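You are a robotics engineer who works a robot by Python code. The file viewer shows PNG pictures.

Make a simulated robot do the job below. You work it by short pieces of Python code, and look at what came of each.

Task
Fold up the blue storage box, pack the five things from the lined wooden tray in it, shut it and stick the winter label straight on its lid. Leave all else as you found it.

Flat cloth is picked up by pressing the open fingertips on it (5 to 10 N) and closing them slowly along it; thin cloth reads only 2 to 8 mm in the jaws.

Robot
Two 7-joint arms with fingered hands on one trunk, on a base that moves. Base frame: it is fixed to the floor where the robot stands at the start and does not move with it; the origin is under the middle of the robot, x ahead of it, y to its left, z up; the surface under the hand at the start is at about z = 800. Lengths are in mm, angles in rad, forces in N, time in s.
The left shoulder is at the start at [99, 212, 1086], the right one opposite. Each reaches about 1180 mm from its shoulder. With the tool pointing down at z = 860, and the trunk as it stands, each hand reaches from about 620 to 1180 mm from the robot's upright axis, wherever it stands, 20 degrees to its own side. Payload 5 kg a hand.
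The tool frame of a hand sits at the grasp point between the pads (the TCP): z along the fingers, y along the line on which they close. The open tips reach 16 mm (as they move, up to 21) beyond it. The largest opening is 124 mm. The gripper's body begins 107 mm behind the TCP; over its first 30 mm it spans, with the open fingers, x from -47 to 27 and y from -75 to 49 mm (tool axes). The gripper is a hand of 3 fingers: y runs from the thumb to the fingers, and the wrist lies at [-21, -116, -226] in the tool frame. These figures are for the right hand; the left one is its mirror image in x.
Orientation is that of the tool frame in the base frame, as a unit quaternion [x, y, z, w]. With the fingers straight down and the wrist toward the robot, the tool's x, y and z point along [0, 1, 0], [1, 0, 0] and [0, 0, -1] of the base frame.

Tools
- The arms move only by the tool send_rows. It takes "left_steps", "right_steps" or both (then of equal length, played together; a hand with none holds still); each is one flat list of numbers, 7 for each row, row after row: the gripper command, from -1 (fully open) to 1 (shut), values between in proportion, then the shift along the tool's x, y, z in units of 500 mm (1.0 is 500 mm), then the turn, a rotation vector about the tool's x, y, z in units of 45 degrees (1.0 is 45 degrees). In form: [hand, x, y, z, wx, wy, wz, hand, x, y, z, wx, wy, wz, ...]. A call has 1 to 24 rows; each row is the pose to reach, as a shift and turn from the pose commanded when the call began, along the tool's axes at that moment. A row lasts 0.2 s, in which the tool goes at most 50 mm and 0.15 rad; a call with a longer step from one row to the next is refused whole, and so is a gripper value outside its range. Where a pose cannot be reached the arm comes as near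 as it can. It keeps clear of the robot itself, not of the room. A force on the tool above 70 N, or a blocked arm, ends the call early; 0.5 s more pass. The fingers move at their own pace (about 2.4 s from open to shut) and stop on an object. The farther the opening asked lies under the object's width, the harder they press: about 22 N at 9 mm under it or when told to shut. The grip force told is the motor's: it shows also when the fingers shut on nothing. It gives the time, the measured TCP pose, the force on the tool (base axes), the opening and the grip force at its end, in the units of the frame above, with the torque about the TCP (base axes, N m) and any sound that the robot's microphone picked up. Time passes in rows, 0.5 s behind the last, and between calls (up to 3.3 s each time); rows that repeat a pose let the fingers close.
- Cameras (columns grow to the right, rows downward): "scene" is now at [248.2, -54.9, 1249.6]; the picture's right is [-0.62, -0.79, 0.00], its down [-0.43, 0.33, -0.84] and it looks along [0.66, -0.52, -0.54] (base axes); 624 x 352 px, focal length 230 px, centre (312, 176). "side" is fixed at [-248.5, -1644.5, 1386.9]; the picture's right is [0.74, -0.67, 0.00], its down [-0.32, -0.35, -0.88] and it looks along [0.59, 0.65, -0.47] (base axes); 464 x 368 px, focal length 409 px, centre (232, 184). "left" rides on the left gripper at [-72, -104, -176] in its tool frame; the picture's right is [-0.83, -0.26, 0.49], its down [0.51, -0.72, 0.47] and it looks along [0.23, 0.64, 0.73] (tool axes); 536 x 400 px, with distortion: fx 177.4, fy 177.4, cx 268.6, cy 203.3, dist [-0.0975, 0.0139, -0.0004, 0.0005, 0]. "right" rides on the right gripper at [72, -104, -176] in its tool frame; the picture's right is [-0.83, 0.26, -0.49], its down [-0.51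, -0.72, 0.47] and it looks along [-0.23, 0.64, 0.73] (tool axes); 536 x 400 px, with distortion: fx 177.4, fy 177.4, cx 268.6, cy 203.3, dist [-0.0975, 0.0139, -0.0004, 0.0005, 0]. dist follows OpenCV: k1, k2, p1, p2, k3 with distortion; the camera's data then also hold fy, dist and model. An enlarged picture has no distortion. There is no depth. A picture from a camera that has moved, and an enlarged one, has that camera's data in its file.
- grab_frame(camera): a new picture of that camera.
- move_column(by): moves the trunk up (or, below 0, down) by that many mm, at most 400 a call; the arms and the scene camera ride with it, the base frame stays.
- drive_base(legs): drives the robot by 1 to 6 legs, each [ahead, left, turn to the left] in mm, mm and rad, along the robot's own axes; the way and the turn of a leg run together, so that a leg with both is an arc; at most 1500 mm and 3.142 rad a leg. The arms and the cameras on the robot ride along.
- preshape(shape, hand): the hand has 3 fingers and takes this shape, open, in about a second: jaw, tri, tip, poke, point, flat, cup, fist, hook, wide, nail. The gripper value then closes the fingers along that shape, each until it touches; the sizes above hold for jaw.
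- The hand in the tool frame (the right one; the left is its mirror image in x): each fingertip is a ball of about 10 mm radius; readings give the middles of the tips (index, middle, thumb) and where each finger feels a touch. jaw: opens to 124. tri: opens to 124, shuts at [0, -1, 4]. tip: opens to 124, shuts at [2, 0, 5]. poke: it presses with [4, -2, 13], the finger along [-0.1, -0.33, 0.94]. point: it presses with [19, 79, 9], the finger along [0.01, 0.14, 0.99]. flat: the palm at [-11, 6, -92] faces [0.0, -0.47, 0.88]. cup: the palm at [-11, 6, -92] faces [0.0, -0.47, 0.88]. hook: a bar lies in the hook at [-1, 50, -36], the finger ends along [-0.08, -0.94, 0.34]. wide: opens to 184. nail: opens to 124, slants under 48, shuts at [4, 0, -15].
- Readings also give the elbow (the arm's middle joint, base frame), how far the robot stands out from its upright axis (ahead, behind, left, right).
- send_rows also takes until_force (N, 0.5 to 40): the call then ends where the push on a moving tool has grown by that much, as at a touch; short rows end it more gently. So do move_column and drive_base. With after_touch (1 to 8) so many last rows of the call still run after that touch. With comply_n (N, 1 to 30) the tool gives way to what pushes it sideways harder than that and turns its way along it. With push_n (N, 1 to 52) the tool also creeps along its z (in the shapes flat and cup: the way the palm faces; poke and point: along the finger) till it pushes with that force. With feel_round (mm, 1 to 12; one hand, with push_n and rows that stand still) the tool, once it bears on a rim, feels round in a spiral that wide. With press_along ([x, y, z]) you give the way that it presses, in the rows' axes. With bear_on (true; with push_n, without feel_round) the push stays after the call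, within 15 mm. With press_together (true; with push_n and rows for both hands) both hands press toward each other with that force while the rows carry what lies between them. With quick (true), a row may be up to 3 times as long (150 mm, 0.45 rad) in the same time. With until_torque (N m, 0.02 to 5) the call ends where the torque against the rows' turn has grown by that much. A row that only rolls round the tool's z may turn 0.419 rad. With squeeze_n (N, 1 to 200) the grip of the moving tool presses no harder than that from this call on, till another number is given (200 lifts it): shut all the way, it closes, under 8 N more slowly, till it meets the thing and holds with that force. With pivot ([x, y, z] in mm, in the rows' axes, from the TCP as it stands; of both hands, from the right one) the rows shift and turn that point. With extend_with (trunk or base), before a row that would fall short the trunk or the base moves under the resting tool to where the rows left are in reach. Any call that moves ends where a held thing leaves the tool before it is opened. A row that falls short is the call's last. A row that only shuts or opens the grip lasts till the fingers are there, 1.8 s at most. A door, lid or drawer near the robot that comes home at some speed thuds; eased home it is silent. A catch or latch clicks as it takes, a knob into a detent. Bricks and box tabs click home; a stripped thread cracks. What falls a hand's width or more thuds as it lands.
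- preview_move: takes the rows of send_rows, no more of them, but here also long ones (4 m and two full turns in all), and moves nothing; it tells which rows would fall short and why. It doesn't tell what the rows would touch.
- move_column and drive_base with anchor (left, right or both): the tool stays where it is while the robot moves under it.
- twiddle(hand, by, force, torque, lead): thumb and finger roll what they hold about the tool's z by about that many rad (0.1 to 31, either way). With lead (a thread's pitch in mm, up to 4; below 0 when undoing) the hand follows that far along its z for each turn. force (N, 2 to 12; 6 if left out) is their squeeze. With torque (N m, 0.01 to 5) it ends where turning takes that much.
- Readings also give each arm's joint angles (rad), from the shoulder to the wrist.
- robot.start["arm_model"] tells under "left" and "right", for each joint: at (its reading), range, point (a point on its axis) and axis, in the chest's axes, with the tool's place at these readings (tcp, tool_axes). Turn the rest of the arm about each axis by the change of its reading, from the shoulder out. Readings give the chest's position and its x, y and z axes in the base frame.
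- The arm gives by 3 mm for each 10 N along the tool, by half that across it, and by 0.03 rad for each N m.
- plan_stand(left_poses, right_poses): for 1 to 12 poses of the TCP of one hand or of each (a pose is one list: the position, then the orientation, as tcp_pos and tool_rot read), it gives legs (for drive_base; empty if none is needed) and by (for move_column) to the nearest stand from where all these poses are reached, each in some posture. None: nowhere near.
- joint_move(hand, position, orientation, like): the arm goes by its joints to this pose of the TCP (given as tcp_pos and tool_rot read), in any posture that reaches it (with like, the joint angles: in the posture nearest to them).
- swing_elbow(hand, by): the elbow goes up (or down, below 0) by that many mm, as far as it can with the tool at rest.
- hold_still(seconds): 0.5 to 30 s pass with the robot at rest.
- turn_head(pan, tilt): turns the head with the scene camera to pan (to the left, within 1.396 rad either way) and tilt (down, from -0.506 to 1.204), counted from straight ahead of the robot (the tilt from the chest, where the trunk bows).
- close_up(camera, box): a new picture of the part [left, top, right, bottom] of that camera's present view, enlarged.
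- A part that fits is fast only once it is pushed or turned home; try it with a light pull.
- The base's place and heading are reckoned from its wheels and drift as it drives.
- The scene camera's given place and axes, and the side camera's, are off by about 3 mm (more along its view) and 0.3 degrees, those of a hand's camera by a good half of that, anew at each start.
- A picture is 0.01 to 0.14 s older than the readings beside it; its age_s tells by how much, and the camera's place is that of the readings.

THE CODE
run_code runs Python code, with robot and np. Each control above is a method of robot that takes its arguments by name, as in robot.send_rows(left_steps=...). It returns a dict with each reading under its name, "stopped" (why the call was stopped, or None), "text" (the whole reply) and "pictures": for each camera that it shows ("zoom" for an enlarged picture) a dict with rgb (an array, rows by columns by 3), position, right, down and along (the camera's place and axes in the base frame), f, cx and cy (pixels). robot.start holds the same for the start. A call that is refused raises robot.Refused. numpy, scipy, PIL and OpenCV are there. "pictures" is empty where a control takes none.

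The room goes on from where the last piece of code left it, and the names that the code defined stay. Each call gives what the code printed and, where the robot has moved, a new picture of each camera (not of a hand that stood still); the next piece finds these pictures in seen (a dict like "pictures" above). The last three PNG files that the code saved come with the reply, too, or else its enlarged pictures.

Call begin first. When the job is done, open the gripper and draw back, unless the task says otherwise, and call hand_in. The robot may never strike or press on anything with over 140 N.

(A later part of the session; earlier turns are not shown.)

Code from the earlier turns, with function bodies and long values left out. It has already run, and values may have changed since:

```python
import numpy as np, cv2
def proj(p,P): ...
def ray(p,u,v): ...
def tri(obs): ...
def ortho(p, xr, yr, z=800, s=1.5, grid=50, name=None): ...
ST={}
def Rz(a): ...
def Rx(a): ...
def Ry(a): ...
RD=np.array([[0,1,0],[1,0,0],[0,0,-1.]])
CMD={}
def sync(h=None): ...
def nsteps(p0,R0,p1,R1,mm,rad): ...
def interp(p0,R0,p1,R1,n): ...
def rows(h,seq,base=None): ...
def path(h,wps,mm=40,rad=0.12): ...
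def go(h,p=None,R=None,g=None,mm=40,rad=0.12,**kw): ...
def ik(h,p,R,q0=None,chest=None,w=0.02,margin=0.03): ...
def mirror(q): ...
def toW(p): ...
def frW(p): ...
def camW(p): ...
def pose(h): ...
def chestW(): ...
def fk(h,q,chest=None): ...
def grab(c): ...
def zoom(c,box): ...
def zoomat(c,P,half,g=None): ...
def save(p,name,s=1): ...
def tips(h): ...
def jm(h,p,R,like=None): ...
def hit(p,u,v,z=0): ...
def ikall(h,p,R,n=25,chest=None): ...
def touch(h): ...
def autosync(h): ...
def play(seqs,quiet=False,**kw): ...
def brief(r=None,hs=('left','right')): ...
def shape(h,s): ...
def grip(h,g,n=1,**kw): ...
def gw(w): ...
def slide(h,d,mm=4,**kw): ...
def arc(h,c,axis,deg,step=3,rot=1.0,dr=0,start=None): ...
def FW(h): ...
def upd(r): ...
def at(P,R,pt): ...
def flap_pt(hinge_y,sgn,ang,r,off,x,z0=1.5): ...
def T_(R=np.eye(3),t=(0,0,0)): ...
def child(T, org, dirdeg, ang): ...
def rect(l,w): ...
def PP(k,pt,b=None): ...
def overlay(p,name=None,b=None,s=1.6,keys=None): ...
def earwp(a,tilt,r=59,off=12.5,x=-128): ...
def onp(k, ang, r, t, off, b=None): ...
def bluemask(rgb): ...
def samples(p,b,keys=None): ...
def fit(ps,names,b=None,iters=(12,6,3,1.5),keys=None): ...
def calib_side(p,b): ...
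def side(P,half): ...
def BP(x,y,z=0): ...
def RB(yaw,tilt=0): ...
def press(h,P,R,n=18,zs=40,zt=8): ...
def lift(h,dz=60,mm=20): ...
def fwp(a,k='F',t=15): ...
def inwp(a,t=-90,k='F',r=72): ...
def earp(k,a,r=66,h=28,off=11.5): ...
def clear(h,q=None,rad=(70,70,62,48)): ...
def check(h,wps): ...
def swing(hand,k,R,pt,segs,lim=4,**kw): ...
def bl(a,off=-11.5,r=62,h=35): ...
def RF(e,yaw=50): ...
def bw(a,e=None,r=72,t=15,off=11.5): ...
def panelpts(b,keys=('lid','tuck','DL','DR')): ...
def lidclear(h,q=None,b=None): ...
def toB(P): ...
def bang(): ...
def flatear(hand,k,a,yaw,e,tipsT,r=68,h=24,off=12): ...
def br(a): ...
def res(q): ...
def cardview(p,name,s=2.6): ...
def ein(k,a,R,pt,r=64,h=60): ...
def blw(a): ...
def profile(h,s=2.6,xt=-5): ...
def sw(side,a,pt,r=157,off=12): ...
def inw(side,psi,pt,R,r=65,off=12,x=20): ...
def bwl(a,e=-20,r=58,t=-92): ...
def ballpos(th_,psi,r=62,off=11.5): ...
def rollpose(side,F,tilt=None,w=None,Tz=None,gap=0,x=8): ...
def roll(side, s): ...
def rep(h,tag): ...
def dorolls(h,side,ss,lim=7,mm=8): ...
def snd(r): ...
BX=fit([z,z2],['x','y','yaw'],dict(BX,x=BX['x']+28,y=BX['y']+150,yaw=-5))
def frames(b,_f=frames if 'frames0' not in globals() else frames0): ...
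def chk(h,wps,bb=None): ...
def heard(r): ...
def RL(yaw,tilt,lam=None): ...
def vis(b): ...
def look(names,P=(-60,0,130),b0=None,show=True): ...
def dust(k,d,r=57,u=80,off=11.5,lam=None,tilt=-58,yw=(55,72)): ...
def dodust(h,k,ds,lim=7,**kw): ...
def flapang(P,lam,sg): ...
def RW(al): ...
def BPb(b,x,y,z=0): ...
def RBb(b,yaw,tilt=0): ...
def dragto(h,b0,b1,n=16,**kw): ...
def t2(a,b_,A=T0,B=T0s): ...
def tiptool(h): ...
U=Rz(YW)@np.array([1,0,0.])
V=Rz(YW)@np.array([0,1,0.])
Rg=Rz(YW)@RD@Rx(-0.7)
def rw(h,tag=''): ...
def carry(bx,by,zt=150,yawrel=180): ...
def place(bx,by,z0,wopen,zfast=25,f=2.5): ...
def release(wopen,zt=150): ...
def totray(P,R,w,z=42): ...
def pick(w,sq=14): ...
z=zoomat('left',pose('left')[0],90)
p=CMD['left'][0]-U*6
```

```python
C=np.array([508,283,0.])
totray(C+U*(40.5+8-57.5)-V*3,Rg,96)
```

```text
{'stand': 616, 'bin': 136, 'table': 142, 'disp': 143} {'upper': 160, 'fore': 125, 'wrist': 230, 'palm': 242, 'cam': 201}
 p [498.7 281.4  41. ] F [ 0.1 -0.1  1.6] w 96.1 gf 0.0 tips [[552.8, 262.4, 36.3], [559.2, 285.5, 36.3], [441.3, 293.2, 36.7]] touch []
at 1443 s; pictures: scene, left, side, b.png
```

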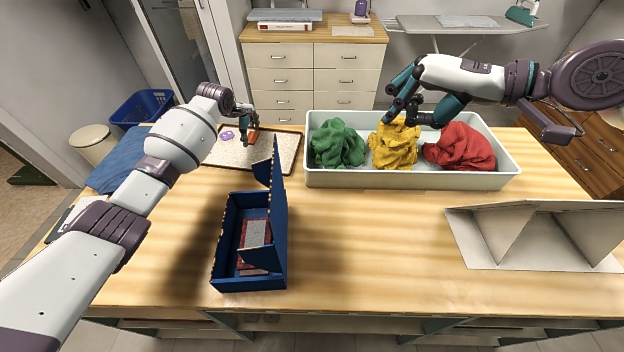

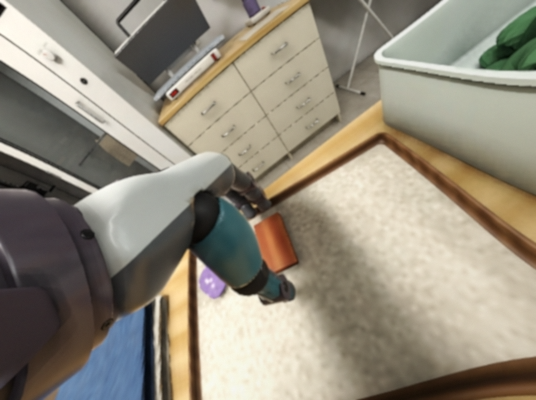

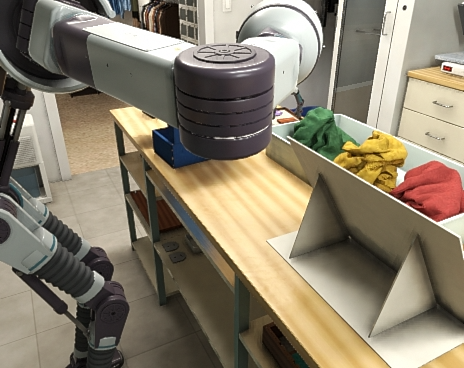

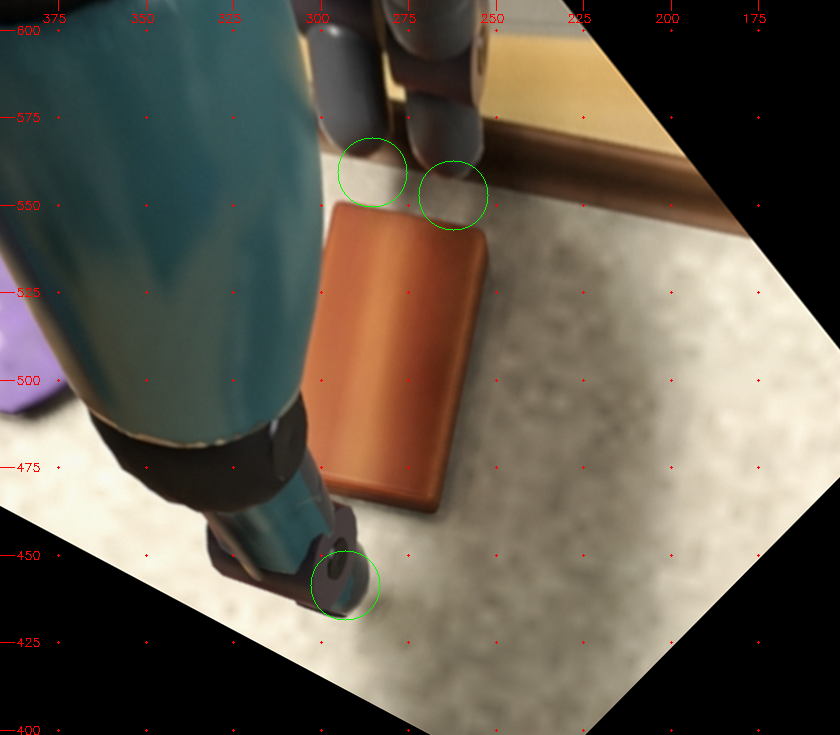

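```python
sync('left');p=CMD['left'][0]+V*1
r=go('left',[p[0],p[1],17],mm=3,until_force=3,quiet=True);rw('left','down')
sync('left');slide('left',-U*10+[0,0,0.5],mm=2.5,quiet=True);rw('left','pulled')
sync('left');r=play({'left':[CMD['left']]*8},push_n=3,quiet=True);rw('left','pressed')
```

```text
down p [497.9 281.6  21. ] F [-0.3  0.   0.7] w 96.1 gf 0.0 tips [[552.0, 262.7, 16.3], [558.4, 285.8, 16.4], [440.5, 293.5, 16.7]] touch [None, [556.8, 279.6, 5.9], None]
pulled p [489.3 285.2  21.5] F [-0.   0.1 -0.1] w 95.9 gf 0.0 tips [[543.4, 266.2, 16.8], [549.8, 289.3, 16.9], [431.8, 297.0, 17.2]] touch []
pressed p [488.9 284.3  19.5] F [0.  0.1 2.7] w 95.9 gf 0.0 tips [[543.0, 265.3, 15.0], [549.4, 288.4, 15.1], [431.5, 296.1, 15.0]] touch [None, [548.1, 285.2, 4.2], None]
at 1449 s; pictures: scene, left, side
```

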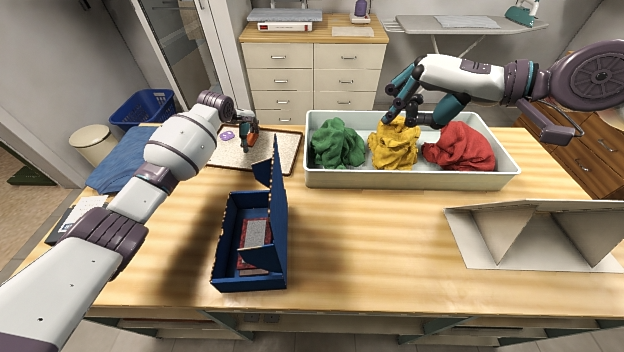

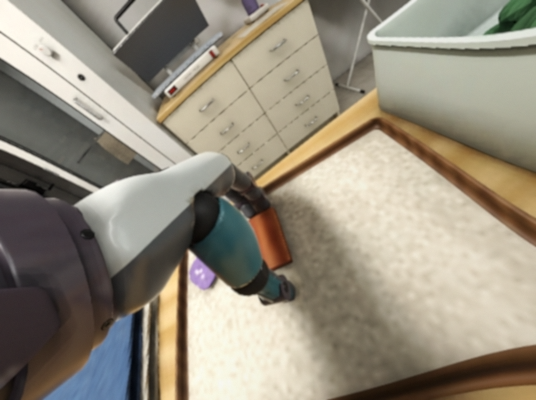

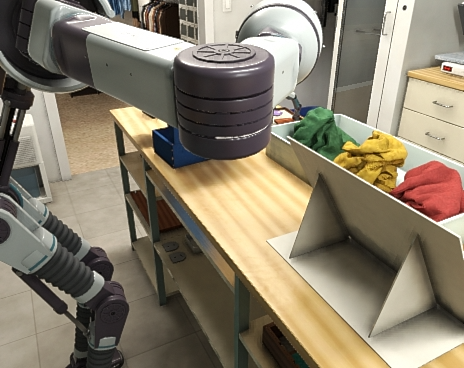

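```python
r=play({'left':[CMD['left']+(gw(64),)]*3},squeeze_n=12,push_n=1.5,quiet=True);rw('left','shut')
sync('left');r=slide('left',[0,0,25],mm=5,quiet=True);play({'left':[CMD['left']]*4},quiet=True);rw('left','up')
z=zoomat('left',pose('left')[0],90);save(z['rgb'],'a.png')
if ST['left_grip_force']>8 and carry(7,43):
    if ST['left_grip_force']>6 and place(7,43,52,88): release(88)
ortho(zoomat('scene',BP(0,0,30),80),(-110,180),(90,330),z=44,s=2.5,name='c.png')
```

```text
shut p [488.7 284.1  20.4] F [-0.4 -0.   2.5] w 75.7 gf 12.0 tips [[532.8, 267.3, 15.9], [538.2, 290.5, 15.4], [441.5, 293.0, 16.1]] touch [[525.6, 269.2, 15.5], [531.1, 291.6, 13.5], [447.2, 291.3, 14.9]]
up p [487.8 284.9  44.9] F [ 0.1 -0.1 -0.2] w 74.9 gf 11.9 tips [[531.9, 268.1, 40.7], [538.7, 291.0, 40.1], [440.7, 293.8, 40.3]] touch [[525.4, 269.5, 40.3], [530.0, 292.0, 39.9], [448.1, 292.7, 41.0]]
{'upper': 314, 'fore': 143, 'wrist': 167, 'palm': 44, 'cam': 135} {'stand': 626, 'bin': 317, 'table': 181, 'disp': 209}
above F [-0.2 -0.2 -1.1] w 74.7 tips [[-37.0, 52.0, 141.0], [-40.0, 29.0, 141.0], [57.0, 45.0, 141.0]] touch [[-31.0, 52.0, 141.0], [-31.0, 28.0, 141.0], [49.0, 45.0, 141.0]]
touch z=50.7 F [-0.1 -0.   1. ] w 74.7 tips [[-37.0, 51.0, 47.0], [-39.0, 27.0, 46.0], [57.0, 43.0, 46.0]] touch [[-30.0, 51.0, 46.0], [-31.0, 27.0, 46.0], [49.0, 43.0, 46.0]]
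stopped in row 10 (left hand): the force on the tool changed by as much as was asked; the commanded pose now lies on the row's line, as far along as the tool got
open F [-0.3  0.1  0.2] w 88.2 tips [[-45.0, 52.0, 46.0], [-45.0, 27.0, 47.0], [64.0, 43.0, 46.0]] touch []
at 1473 s; pictures: scene, left, side, a.png, c.png
```

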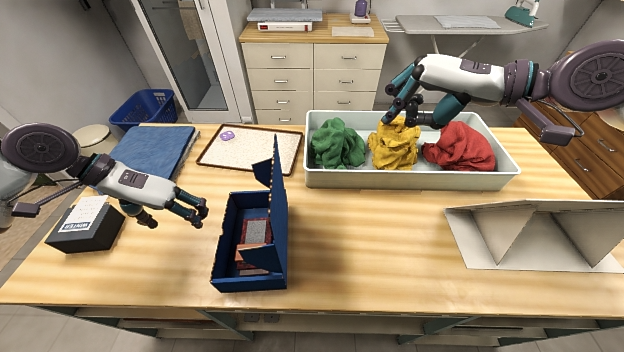

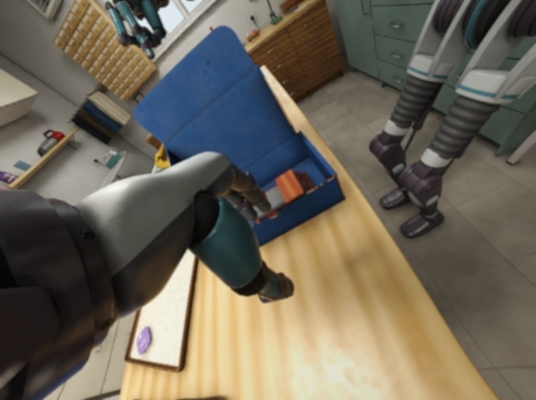

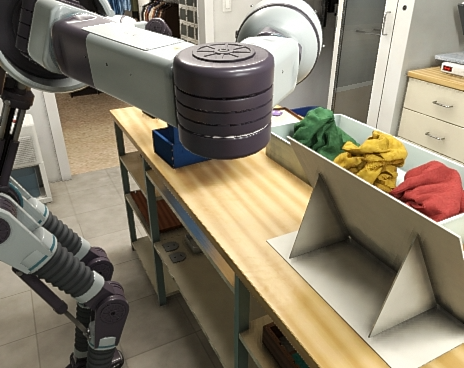

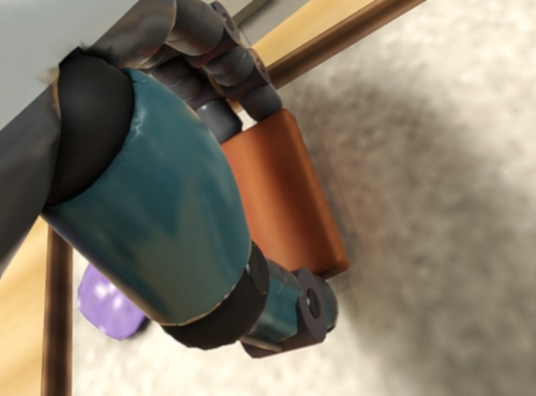

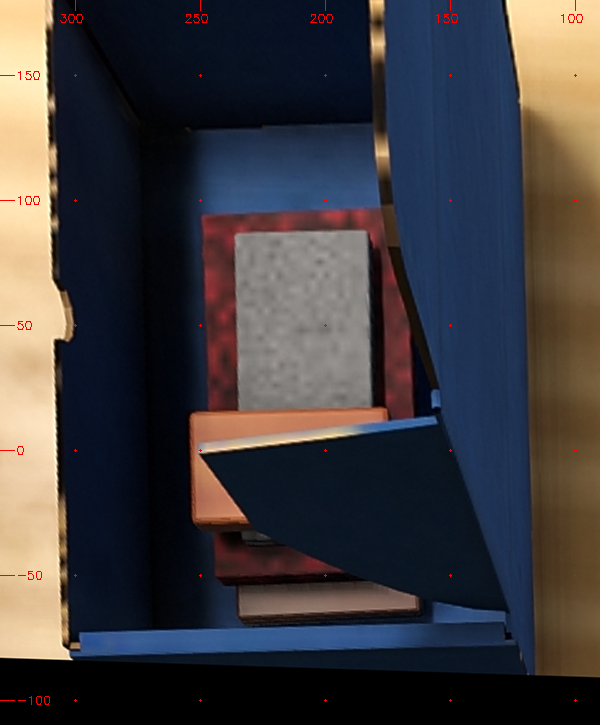

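```python
A=np.array([526,390,0.]);Ra=Rz(-50)@RD@Rx(-0.7);Ua=Rz(-50)@np.array([1,0,0.])
chk('left',[([300,390,150],Rz(-35)@RD),(A+[0,0,110],Ra),(A+[0,0,20],Ra)])
totray(A+Ua*2,Ra,70)
print(ST['left_joint angles'])
z=zoomat('scene',A,30);save(z['rgb'],'a.png')
```

```text
[300 390 150] err 0 {'stand': 687, 'bin': 328, 'table': 182, 'disp': 155} {'upper': 295, 'fore': 257, 'wrist': 281, 'palm': 220, 'cam': 201} [ 1.03  0.92 -0.47  1.74  1.17 -1.25 -0.14]
[526. 390. 110.] err 0 {'stand': 677, 'bin': 340, 'table': 253, 'disp': 213} {'upper': 192, 'fore': 222, 'wrist': 405, 'palm': 395, 'cam': 318} [ 1.55  0.46 -0.61  0.63  1.27 -1.25 -0.97]
[526. 390.  20.] err 0 {'stand': 665, 'bin': 322, 'table': 166, 'disp': 192} {'upper': 168, 'fore': 187, 'wrist': 390, 'palm': 393, 'cam': 306} [ 1.54  0.39 -0.59  0.41  1.29 -1.14 -1.14]
{'stand': 667, 'bin': 320, 'table': 188, 'disp': 198} {'upper': 171, 'fore': 191, 'wrist': 390, 'palm': 392, 'cam': 305}
 p [527.1 389.6  39.5] F [-0.4  0.3  0.5] w 69.7 gf 0.0 tips [[549.0, 350.9, 34.3], [567.1, 365.4, 35.0], [497.5, 424.9, 35.2]] touch []
[1.529, 0.396, -0.553, 0.475, 1.23, -1.176, -1.091]
at 1479 s; pictures: scene, left, side, b.png, a.png
```

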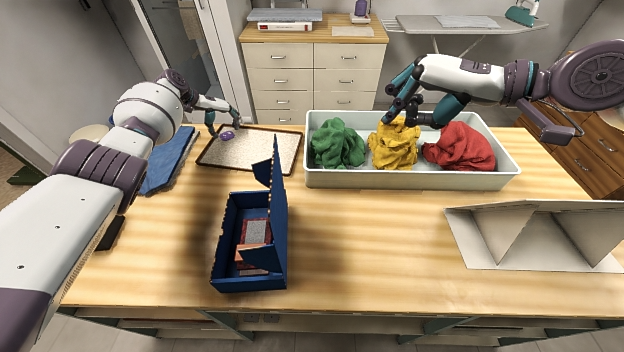

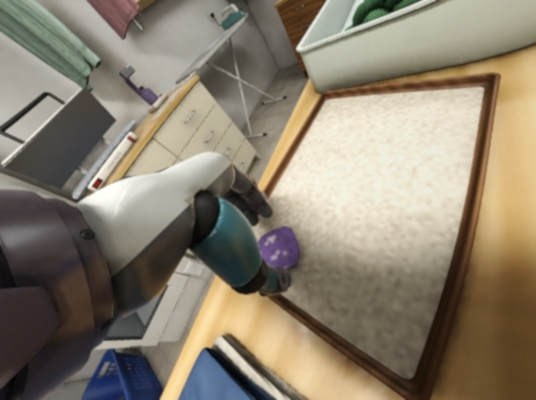

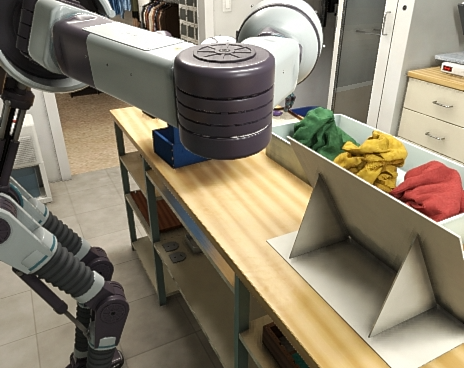

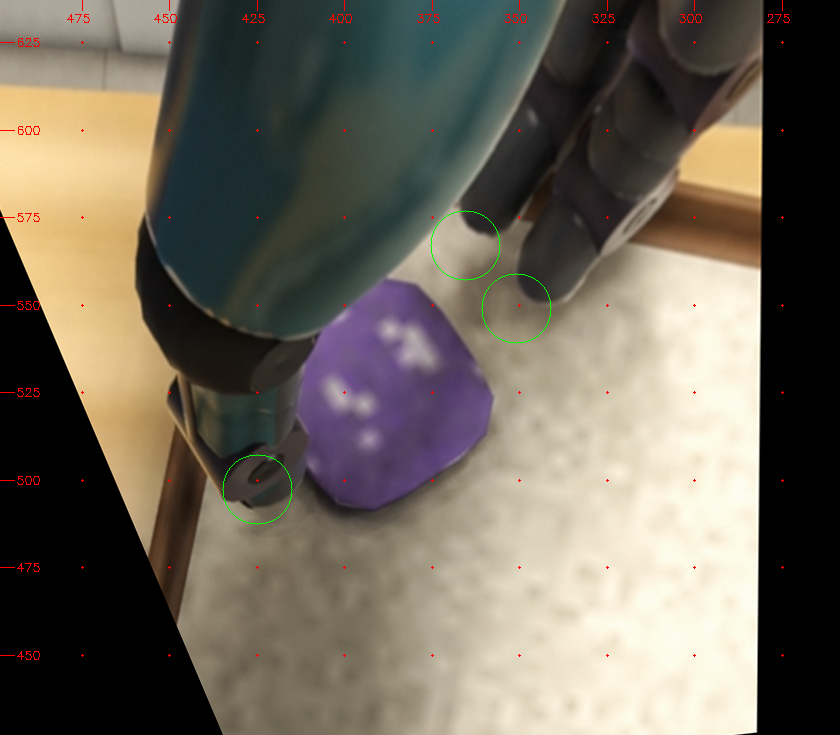

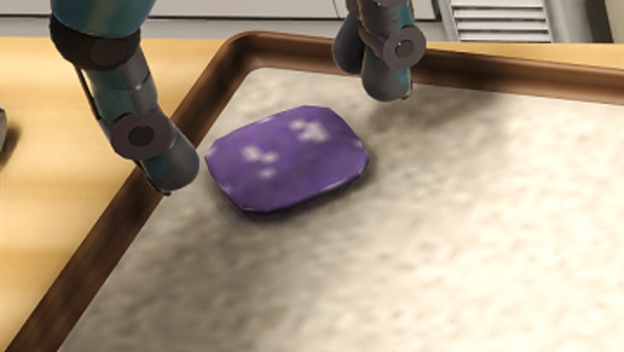

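```python
sync('left');p=CMD['left'][0]-6*(Rz(-50)@np.array([0,1,0.]))
go('left',[p[0],p[1],37],mm=4,quiet=True)
r=go('left',[p[0],p[1],18],mm=3,until_force=3,quiet=True);rw('left','down')
sync('left');r=play({'left':[CMD['left']]*6},push_n=3,quiet=True);rw('left','pressed')
r=play({'left':[CMD['left']+(gw(36),)]*3},squeeze_n=8,push_n=1.5,quiet=True);rw('left','shut')
sync('left');r=slide('left',[0,0,25],mm=5,quiet=True);play({'left':[CMD['left']]*4},quiet=True);rw('left','up')
z=zoomat('scene',pose('left')[0],30);save(z['rgb'],'a.png')
```

```text
down p [523.3 386.6  22. ] F [ 0.2  0.1 -0.6] w 69.7 gf 0.1 tips [[545.2, 347.9, 16.7], [563.3, 362.4, 17.4], [493.7, 421.9, 17.8]] touch []
pressed p [523.2 386.6  21.8] F [ 0.2 -0.1  3.1] w 69.9 gf 0.1 tips [[545.7, 346.6, 16.5], [564.4, 361.9, 16.2], [493.6, 421.8, 17.5]] touch [[543.0, 341.1, 5.4], [558.6, 360.2, 5.4], [486.0, 423.4, 5.4]]
shut p [523.  386.6  22.1] F [0.1 0.1 2.4] w 50.6 gf 4.7 tips [[538.1, 357.5, 16.8], [556.7, 371.0, 16.9], [498.6, 416.1, 18.7]] touch [[534.0, 362.2, 12.7], [553.2, 375.3, 12.0], [501.5, 410.4, 11.1]]
up p [521.4 387.7  32.7] F [-0.1  0.2 -0.2] w 35.6 gf 0.1 tips [[532.6, 361.3, 29.4], [551.4, 377.8, 28.5], [502.7, 409.7, 28.2]] touch []
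at 1486 s; pictures: scene, left, side, a.png
```

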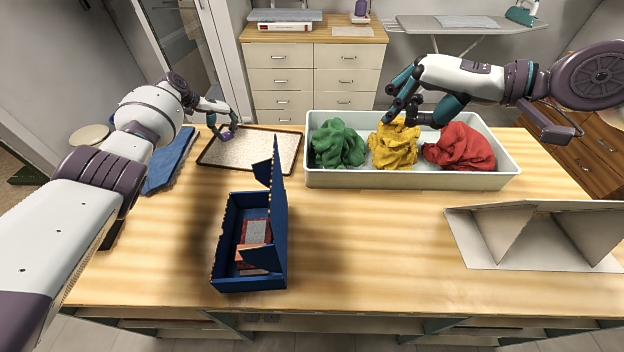

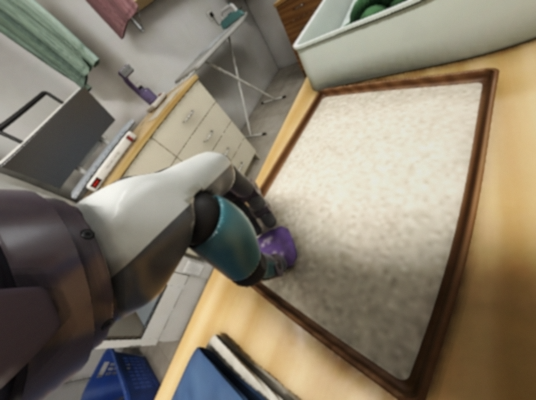

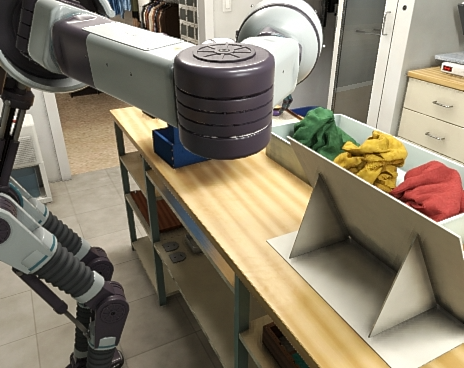

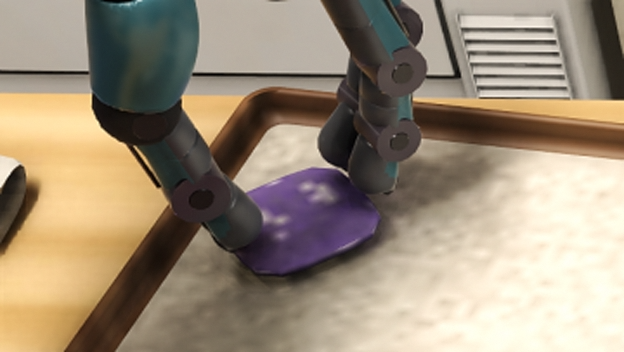

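```python
sync('left');p=CMD['left'][0]
go('left',[p[0],p[1],70],mm=10,quiet=True)
shape('left','nail');sync('left')
for w in (80,70,64,58,52,46):
    grip('left',gw(w),2,quiet=True);print(w,ST['left_grip_width'],tiptool('left').round(1).tolist())
z=zoomat('scene',pose('left')[0]-[0,0,20],30);save(z['rgb'],'a.png')
zz=zoomat('left',A+[0,0,11],60);ortho(zz,(460,600),(320,460),z=11,s=5,grid=10,name='b.png')
```

```text
80 82.5 [[0.2, 50.6, 5.1], [12.9, -4.5, -56.7], [-0.0, -52.0, 4.7]]
70 70.8 [[-0.2, 44.4, 3.4], [13.6, -5.0, -56.2], [2.2, -46.3, 2.1]]
64 64.1 [[-0.0, 41.8, -3.1], [12.7, -3.7, -56.1], [-1.7, -43.9, -3.2]]
58 59.4 [[-0.4, 38.4, -4.4], [13.3, -4.2, -57.1], [-1.6, -39.7, -5.8]]
52 52.9 [[-3.2, 33.1, -10.7], [13.2, -5.2, -59.3], [-2.6, -33.8, -12.0]]
46 47.6 [[-2.6, 32.8, -15.6], [13.2, -5.0, -57.9], [-2.5, -34.0, -16.1]]
at 1497 s; pictures: scene, left, side, a.png, b.png
```

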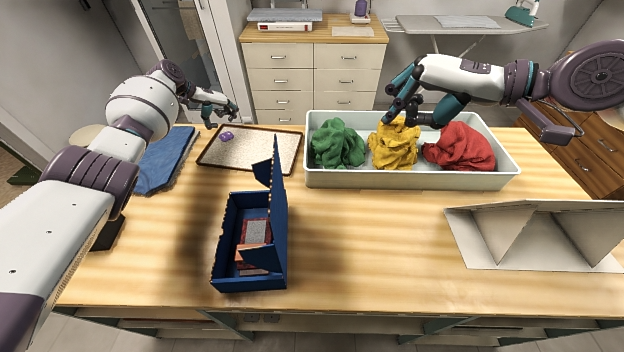

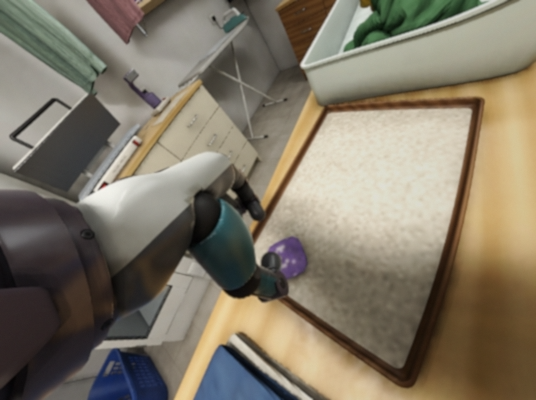

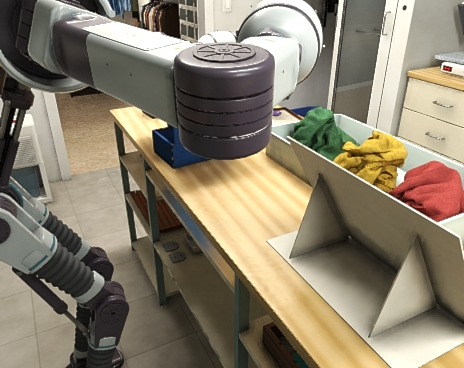

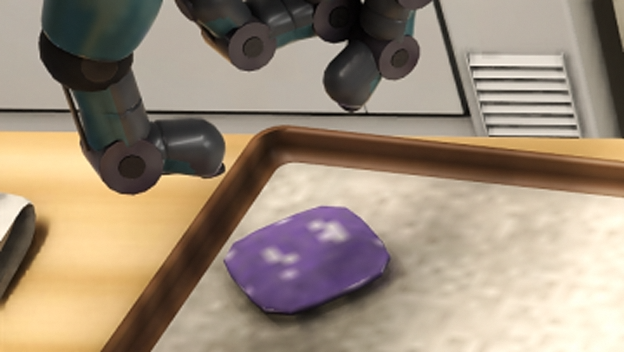

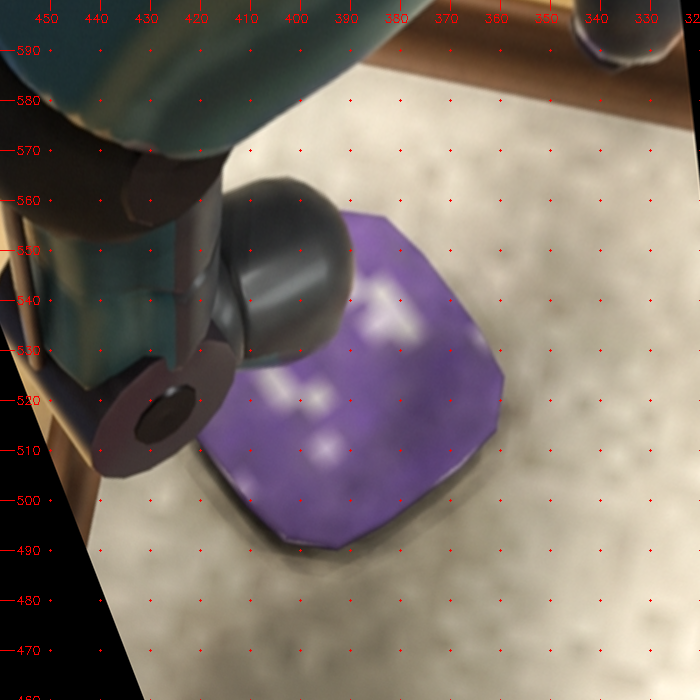

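```python
shape('left','jaw');sync('left');grip('left',gw(70),2,quiet=True)
Ra=Rz(-52)@RD@Rx(-1.5);Ua=Rz(-52)@np.array([1,0,0.]);Va=Rz(-52)@np.array([0,1,0.])
A=np.array([524,391,0.])-Va*2.5+Ua*2
go('left',A+[0,0,36],Ra,mm=8,quiet=True)
r=go('left',A+[0,0,19],mm=3,until_force=3,quiet=True);rw('left','down')
sync('left');r=play({'left':[CMD['left']]*5},push_n=2,quiet=True);sync('left')
r=grip('left',gw(53),2,squeeze_n=5,quiet=True);rw('left','cage')
sync('left');z0=CMD['left'][0][2]
r=play({'left':path('left',[([465,325,z0+0.3],Rz(-25)@RD@Rx(-1.5))],mm=6,rad=0.05)},quiet=True);rw('left','moved')
sync('left');grip('left',gw(70),2,quiet=True);slide('left',[0,0,45],mm=8,quiet=True)
shape('left','nail');sync('left');grip('left',gw(58),2,quiet=True)
zz=zoomat('left',[465,325,11],60);ortho(zz,(400,540),(250,390),z=11,s=5,grid=10,name='b.png')
z=zoomat('scene',[465,325,35],30);save(z['rgb'],'a.png');rw('left')
```

```text
down p [522.5 387.3  23. ] F [ 0.1  0.1 -0.1] w 70.9 gf 0.1 tips [[543.2, 347.5, 18.7], [561.9, 361.1, 19.1], [494.1, 423.4, 17.8]] touch []
cage p [522.3 387.2  22.9] F [-0.4  0.4  2.2] w 52.8 gf 0.0 tips [[538.8, 353.0, 19.3], [556.7, 368.2, 18.8], [499.8, 416.0, 19.2]] touch [None, None, [494.7, 415.5, 7.0]]
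moved p [466.7 327.1  22.8] F [1.1 0.5 1.9] w 51.8 gf 0.1 tips [[496.4, 304.1, 18.6], [506.1, 326.7, 17.9], [434.1, 342.8, 18.0]] touch [None, None, [429.4, 340.7, 5.9]]
 p [465.5 326.9  66.5] F [-0.1  0.   0. ] w 59.1 gf 0.1 tips [[499.0, 309.6, 72.5], [466.7, 340.4, 122.3], [430.4, 342.6, 73.0]] touch []
at 1515 s; pictures: scene, left, side, b.png, a.png
```

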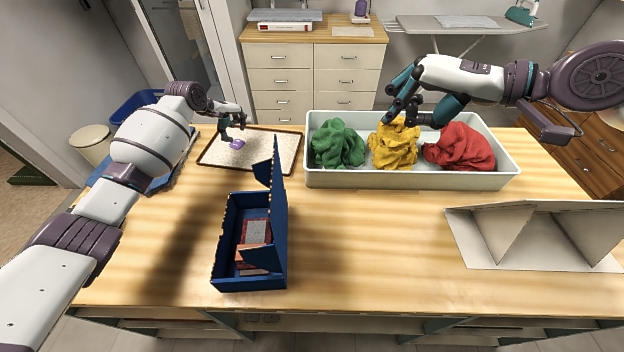

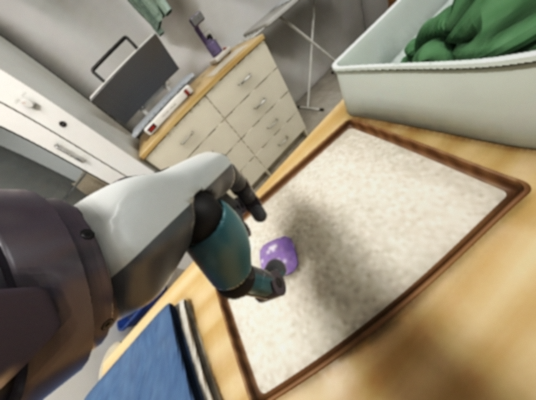

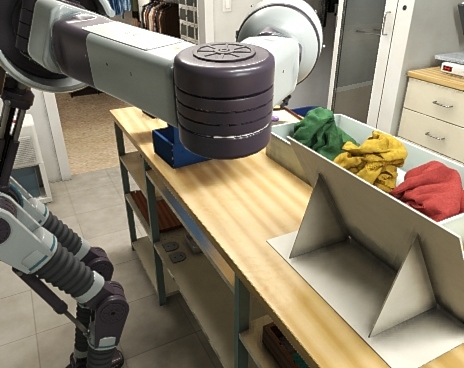

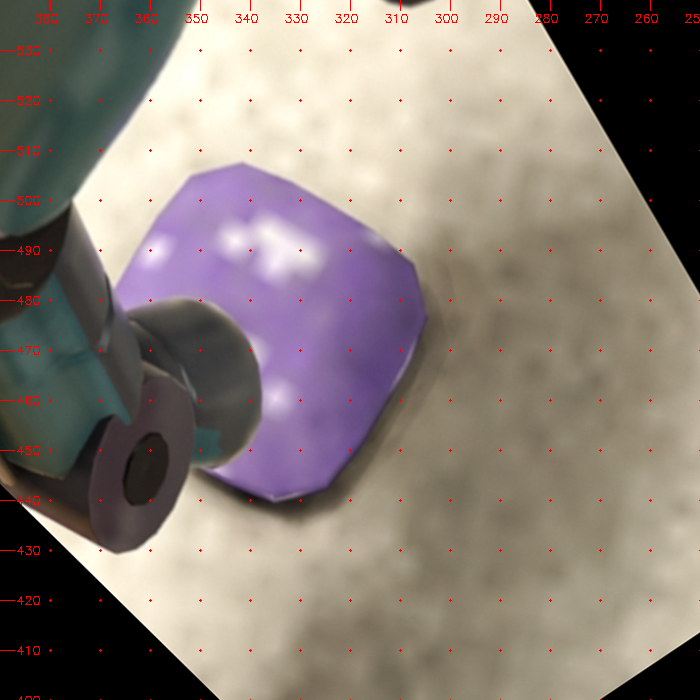

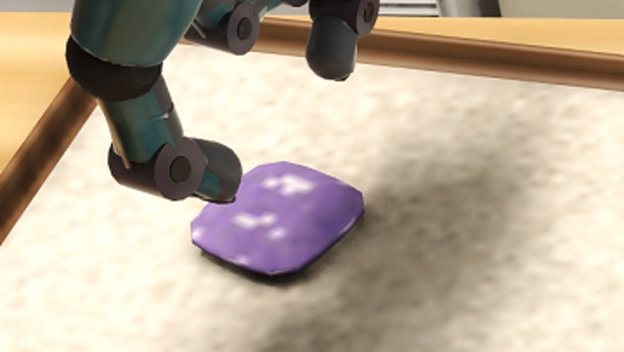

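```python
Ra=Rz(-30)@RD;tt=tiptool('left');mid=(tt[0]+tt[2])/2;print(tt.round(1))
A=np.array([473,336,0.])
P=A-Ra@np.array([mid[0],mid[1],0])
grip('left',gw(62),2,quiet=True)
go('left',P+[0,0,30],Ra,mm=8,quiet=True)
r=go('left',P+[0,0,4],mm=3,until_force=3,quiet=True);rw('left','down')
z=zoomat('scene',[473,336,25],22);save(z['rgb'],'a.png')
for w in (58.5,55):
    sync('left');r=play({'left':[CMD['left']]*6},push_n=6,quiet=True)
    r=play({'left':[CMD['left']+(gw(w),)]*1+[CMD['left']+(gw(w),)]*6},push_n=6,squeeze_n=8,quiet=True);rw('left',w)
z=zoomat('scene',[473,336,25],22);save(z['rgb'],'b.png')
```

```text
[[ -1.2  37.8  -5. ]
 [ 12.7  -3.2 -55.9]
 [ -0.8 -38.3  -7.5]]
down p [473.8 336.6  15.1] F [ 0.2 -0.3  0.1] w 61.9 gf 0.1 tips [[508.7, 315.6, 18.4], [477.2, 349.4, 71.0], [437.3, 356.5, 19.9]] touch []
58.5 p [473.6 336.4  10.2] F [0.  0.6 4.7] w 57.7 gf 0.5 tips [[505.1, 317.6, 16.4], [474.9, 349.7, 69.5], [439.2, 354.3, 17.8]] touch [[501.6, 313.1, 5.2], None, [444.7, 356.9, 5.0]]
55 p [473.  335.1   7. ] F [-0.4  0.1  4.4] w 53.7 gf 0.8 tips [[502.8, 315.9, 17.8], [474.5, 348.7, 67.3], [439.5, 351.7, 18.3]] touch [[497.8, 314.3, 7.4], None, [446.9, 352.4, 7.5]]
at 1526 s; pictures: scene, left, side, a.png, b.png
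```

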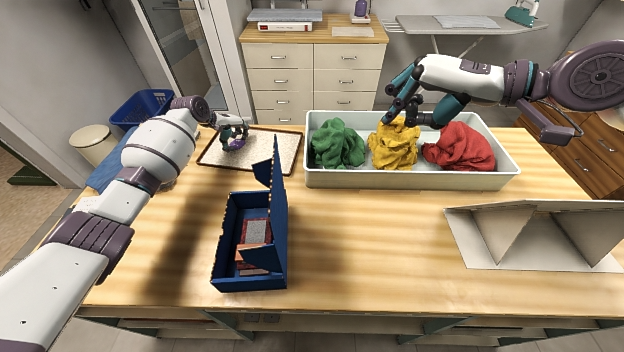

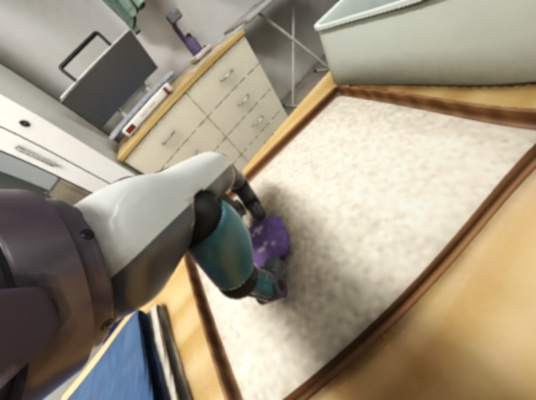

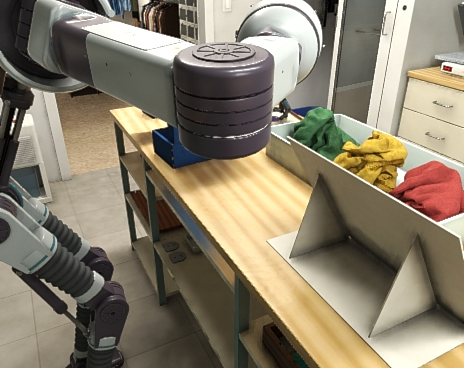

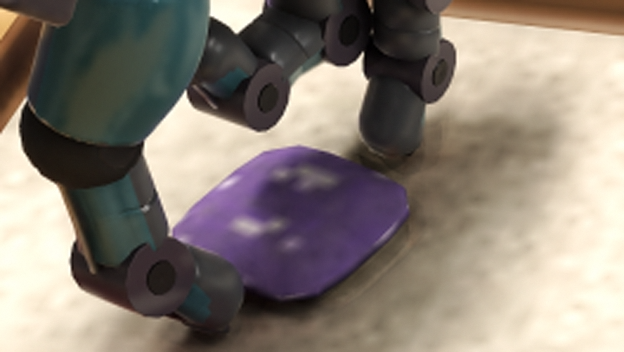

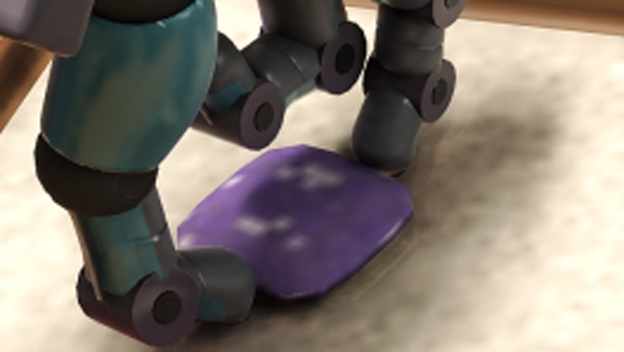

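```python
for w in (51.5,48,44,36):
    sync('left')
    r=play({'left':[CMD['left']+(gw(w),)]*7},push_n=5,squeeze_n=6,quiet=True);rw('left',w)
    if ST['left_grip_force']>4.5: break
z=zoomat('scene',[473,336,25],22);save(z['rgb'],'a.png')
```

```text
51.5 p [474.5 335.6   4.5] F [0.4 0.1 4. ] w 52.4 gf 3.5 tips [[503.4, 316.2, 15.6], [477.0, 348.4, 72.5], [442.7, 351.6, 17.2]] touch [[498.3, 316.4, 7.2], None, [449.9, 347.7, 9.9]]
48 p [474.2 335.4   4.4] F [ 0.5 -0.4  4.4] w 51.5 gf 4.7 tips [[502.2, 315.8, 16.4], [476.9, 348.3, 71.6], [443.2, 351.4, 16.6]] touch [[496.8, 316.6, 10.3], None, [449.1, 347.3, 12.0]]
at 1530 s; pictures: scene, side, a.png
```

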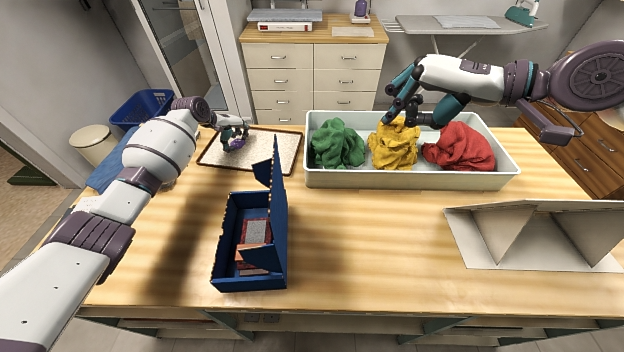

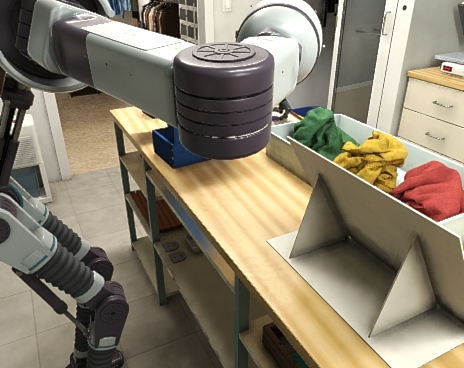

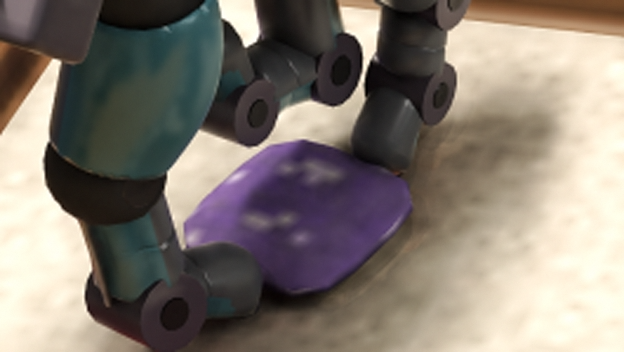

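```python
sync('left');r=slide('left',[0,0,18],mm=4,quiet=True);print(r['stopped']);play({'left':[CMD['left']]*10},quiet=True);rw('left','up')
z=zoomat('scene',[473,336,35],22);save(z['rgb'],'a.png')
```

```text
None
up p [474.9 335.3  19.1] F [ 0.1  0.  -0.3] w 44.3 gf 0.3 tips [[501.1, 316.8, 33.3], [477.1, 349.4, 77.5], [444.0, 349.1, 34.5]] touch [[498.7, 322.2, 25.4], None, [448.4, 344.7, 25.0]]
at 1534 s; pictures: scene, left, side, a.png
```

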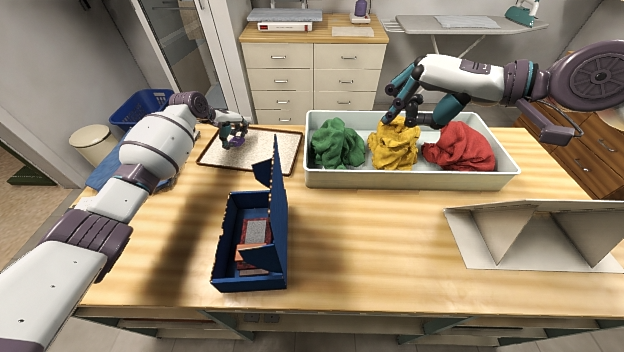

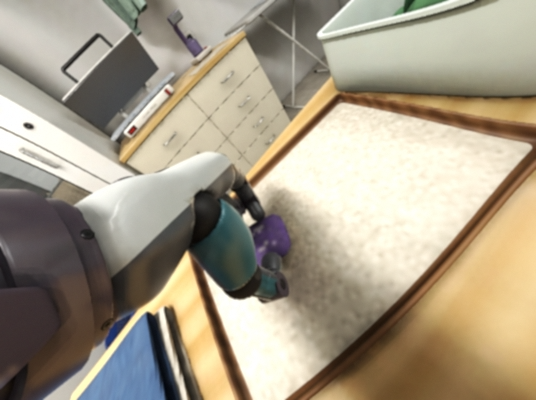

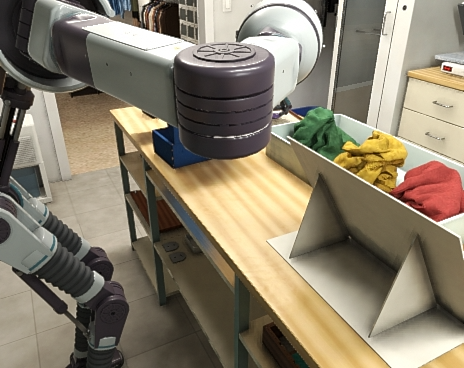

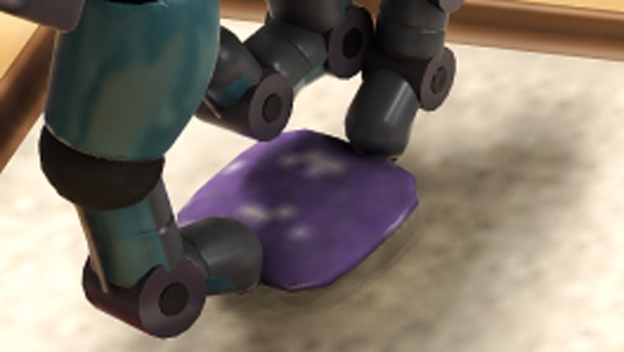

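```python
r=play({'left':[CMD['left']+(gw(34),)]*4},squeeze_n=4,quiet=True);print(r['stopped']);rw('left','tight')
upd(robot.hold_still(seconds=3));rw('left','3s')
z=zoomat('scene',[473,336,35],22);save(z['rgb'],'a.png')
z=zoomat('right',[473,336,25],15);save(z['rgb'],'b.png')
```

```text
None
tight p [474.9 335.3  19. ] F [-0.3  0.2 -0. ] w 44.5 gf 3.8 tips [[502.0, 316.1, 33.7], [477.2, 348.2, 85.2], [444.8, 348.5, 34.3]] touch [[500.0, 322.0, 24.9], None, [448.5, 343.5, 25.2]]
3s p [474.9 335.3  19. ] F [-0.1  0.1  0. ] w 44.5 gf 3.3 tips [[502.0, 316.1, 33.7], [477.2, 348.2, 85.2], [444.8, 348.5, 34.3]] touch [[499.6, 323.0, 25.8], None, [449.0, 343.3, 25.2]]
at 1538 s; pictures: scene, side, a.png, b.png
```

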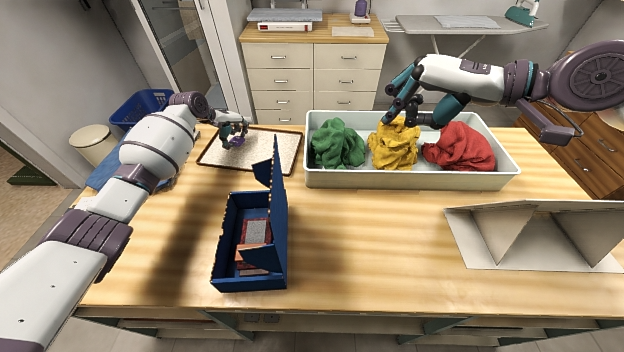

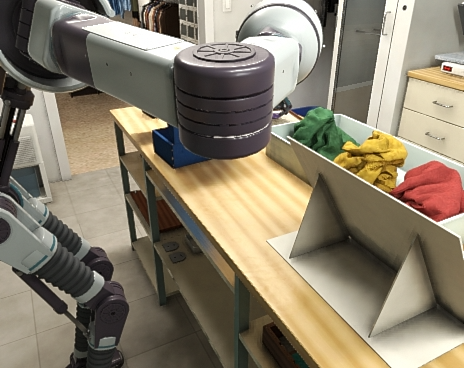

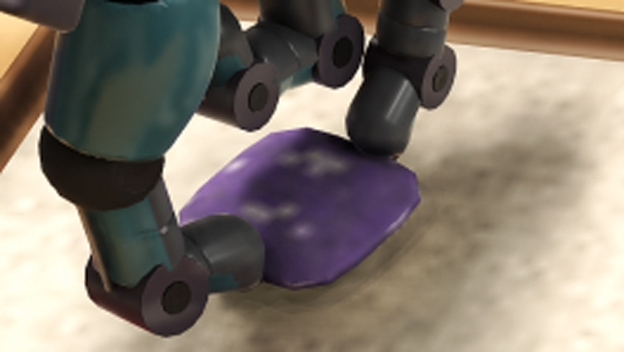

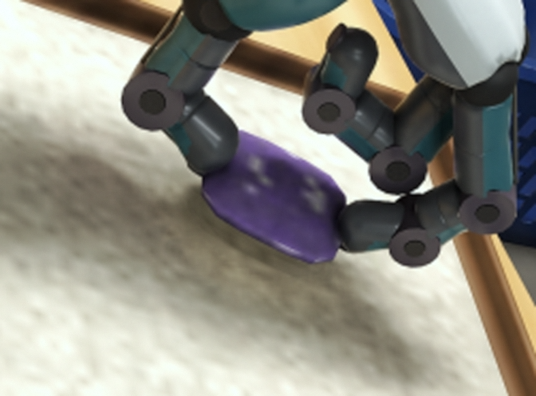

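```python
Rb=Rz(BX['yaw']-180)@RD
wps=[([470,335,45],None),([300,385,45],Rz(-50)@RD),(BP(195,-24,45),Rb),(BP(195,-24,120),Rb),(BP(5,-24,120),Rb)]
chk('left',[(w[0],Ra if w[1] is None else w[1]) for w in wps])
for w in wps:
    r=play({'left':path('left',[w],mm=16,rad=0.06)},quiet=True);print(r['stopped'],ST['left_grip_width'],ST['left_grip_force'])
    if r['stopped'] or ST['left_grip_force']<1.5: break
rep('left','above')
z=zoomat('scene',BP(0,-24,90),50);save(z['rgb'],'a.png')
```

```text
[470 335  45] err 0 {'stand': 683, 'bin': 226, 'table': 147, 'disp': 125} {'upper': 188, 'fore': 185, 'wrist': 275, 'palm': 287, 'cam': 197} [ 1.24  0.53 -0.54  1.15  0.94 -1.13 -0.31]
[300 385  45] err 0 {'stand': 687, 'bin': 323, 'table': 136, 'disp': 93} {'upper': 277, 'fore': 239, 'wrist': 264, 'palm': 211, 'cam': 197} [ 0.94  0.81 -0.44  1.57  1.25 -1.21 -0.56]
[ 55. 396.  45.] err 0 {'stand': 687, 'bin': 403, 'table': 193, 'disp': 132} {'upper': 323, 'fore': 258, 'wrist': 282, 'palm': 177, 'cam': 289} [ 0.49  1.15 -0.27  1.99  1.68 -1.26 -1.1 ]
[ 55. 396. 120.] err 0 {'stand': 687, 'bin': 425, 'table': 254, 'disp': 194} {'upper': 323, 'fore': 279, 'wrist': 303, 'palm': 178, 'cam': 299} [ 0.54  1.21 -0.21  2.05  1.76 -1.32 -1.02]
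[ 61. 206. 120.] err 0 {'stand': 620, 'bin': 267, 'table': 148, 'disp': 169} {'upper': 294, 'fore': 123, 'wrist': 147, 'palm': 45, 'cam': 131} [ 0.85  0.88 -0.53  2.18  1.44 -1.4  -0.62]
None 44.5 4.0
None 44.5 3.5
None 44.5 3.8
None 44.5 4.0
None 44.2 4.2
above F [-0.4  0.1  0.9] w 44.2 tips [[-28.0, -21.0, 131.0], [9.0, -37.0, 183.0], [38.0, -21.0, 132.0]] touch [[-23.0, -25.0, 122.0], None, [32.0, -19.0, 123.0]]
at 1549 s; pictures: scene, left, side, a.png
```

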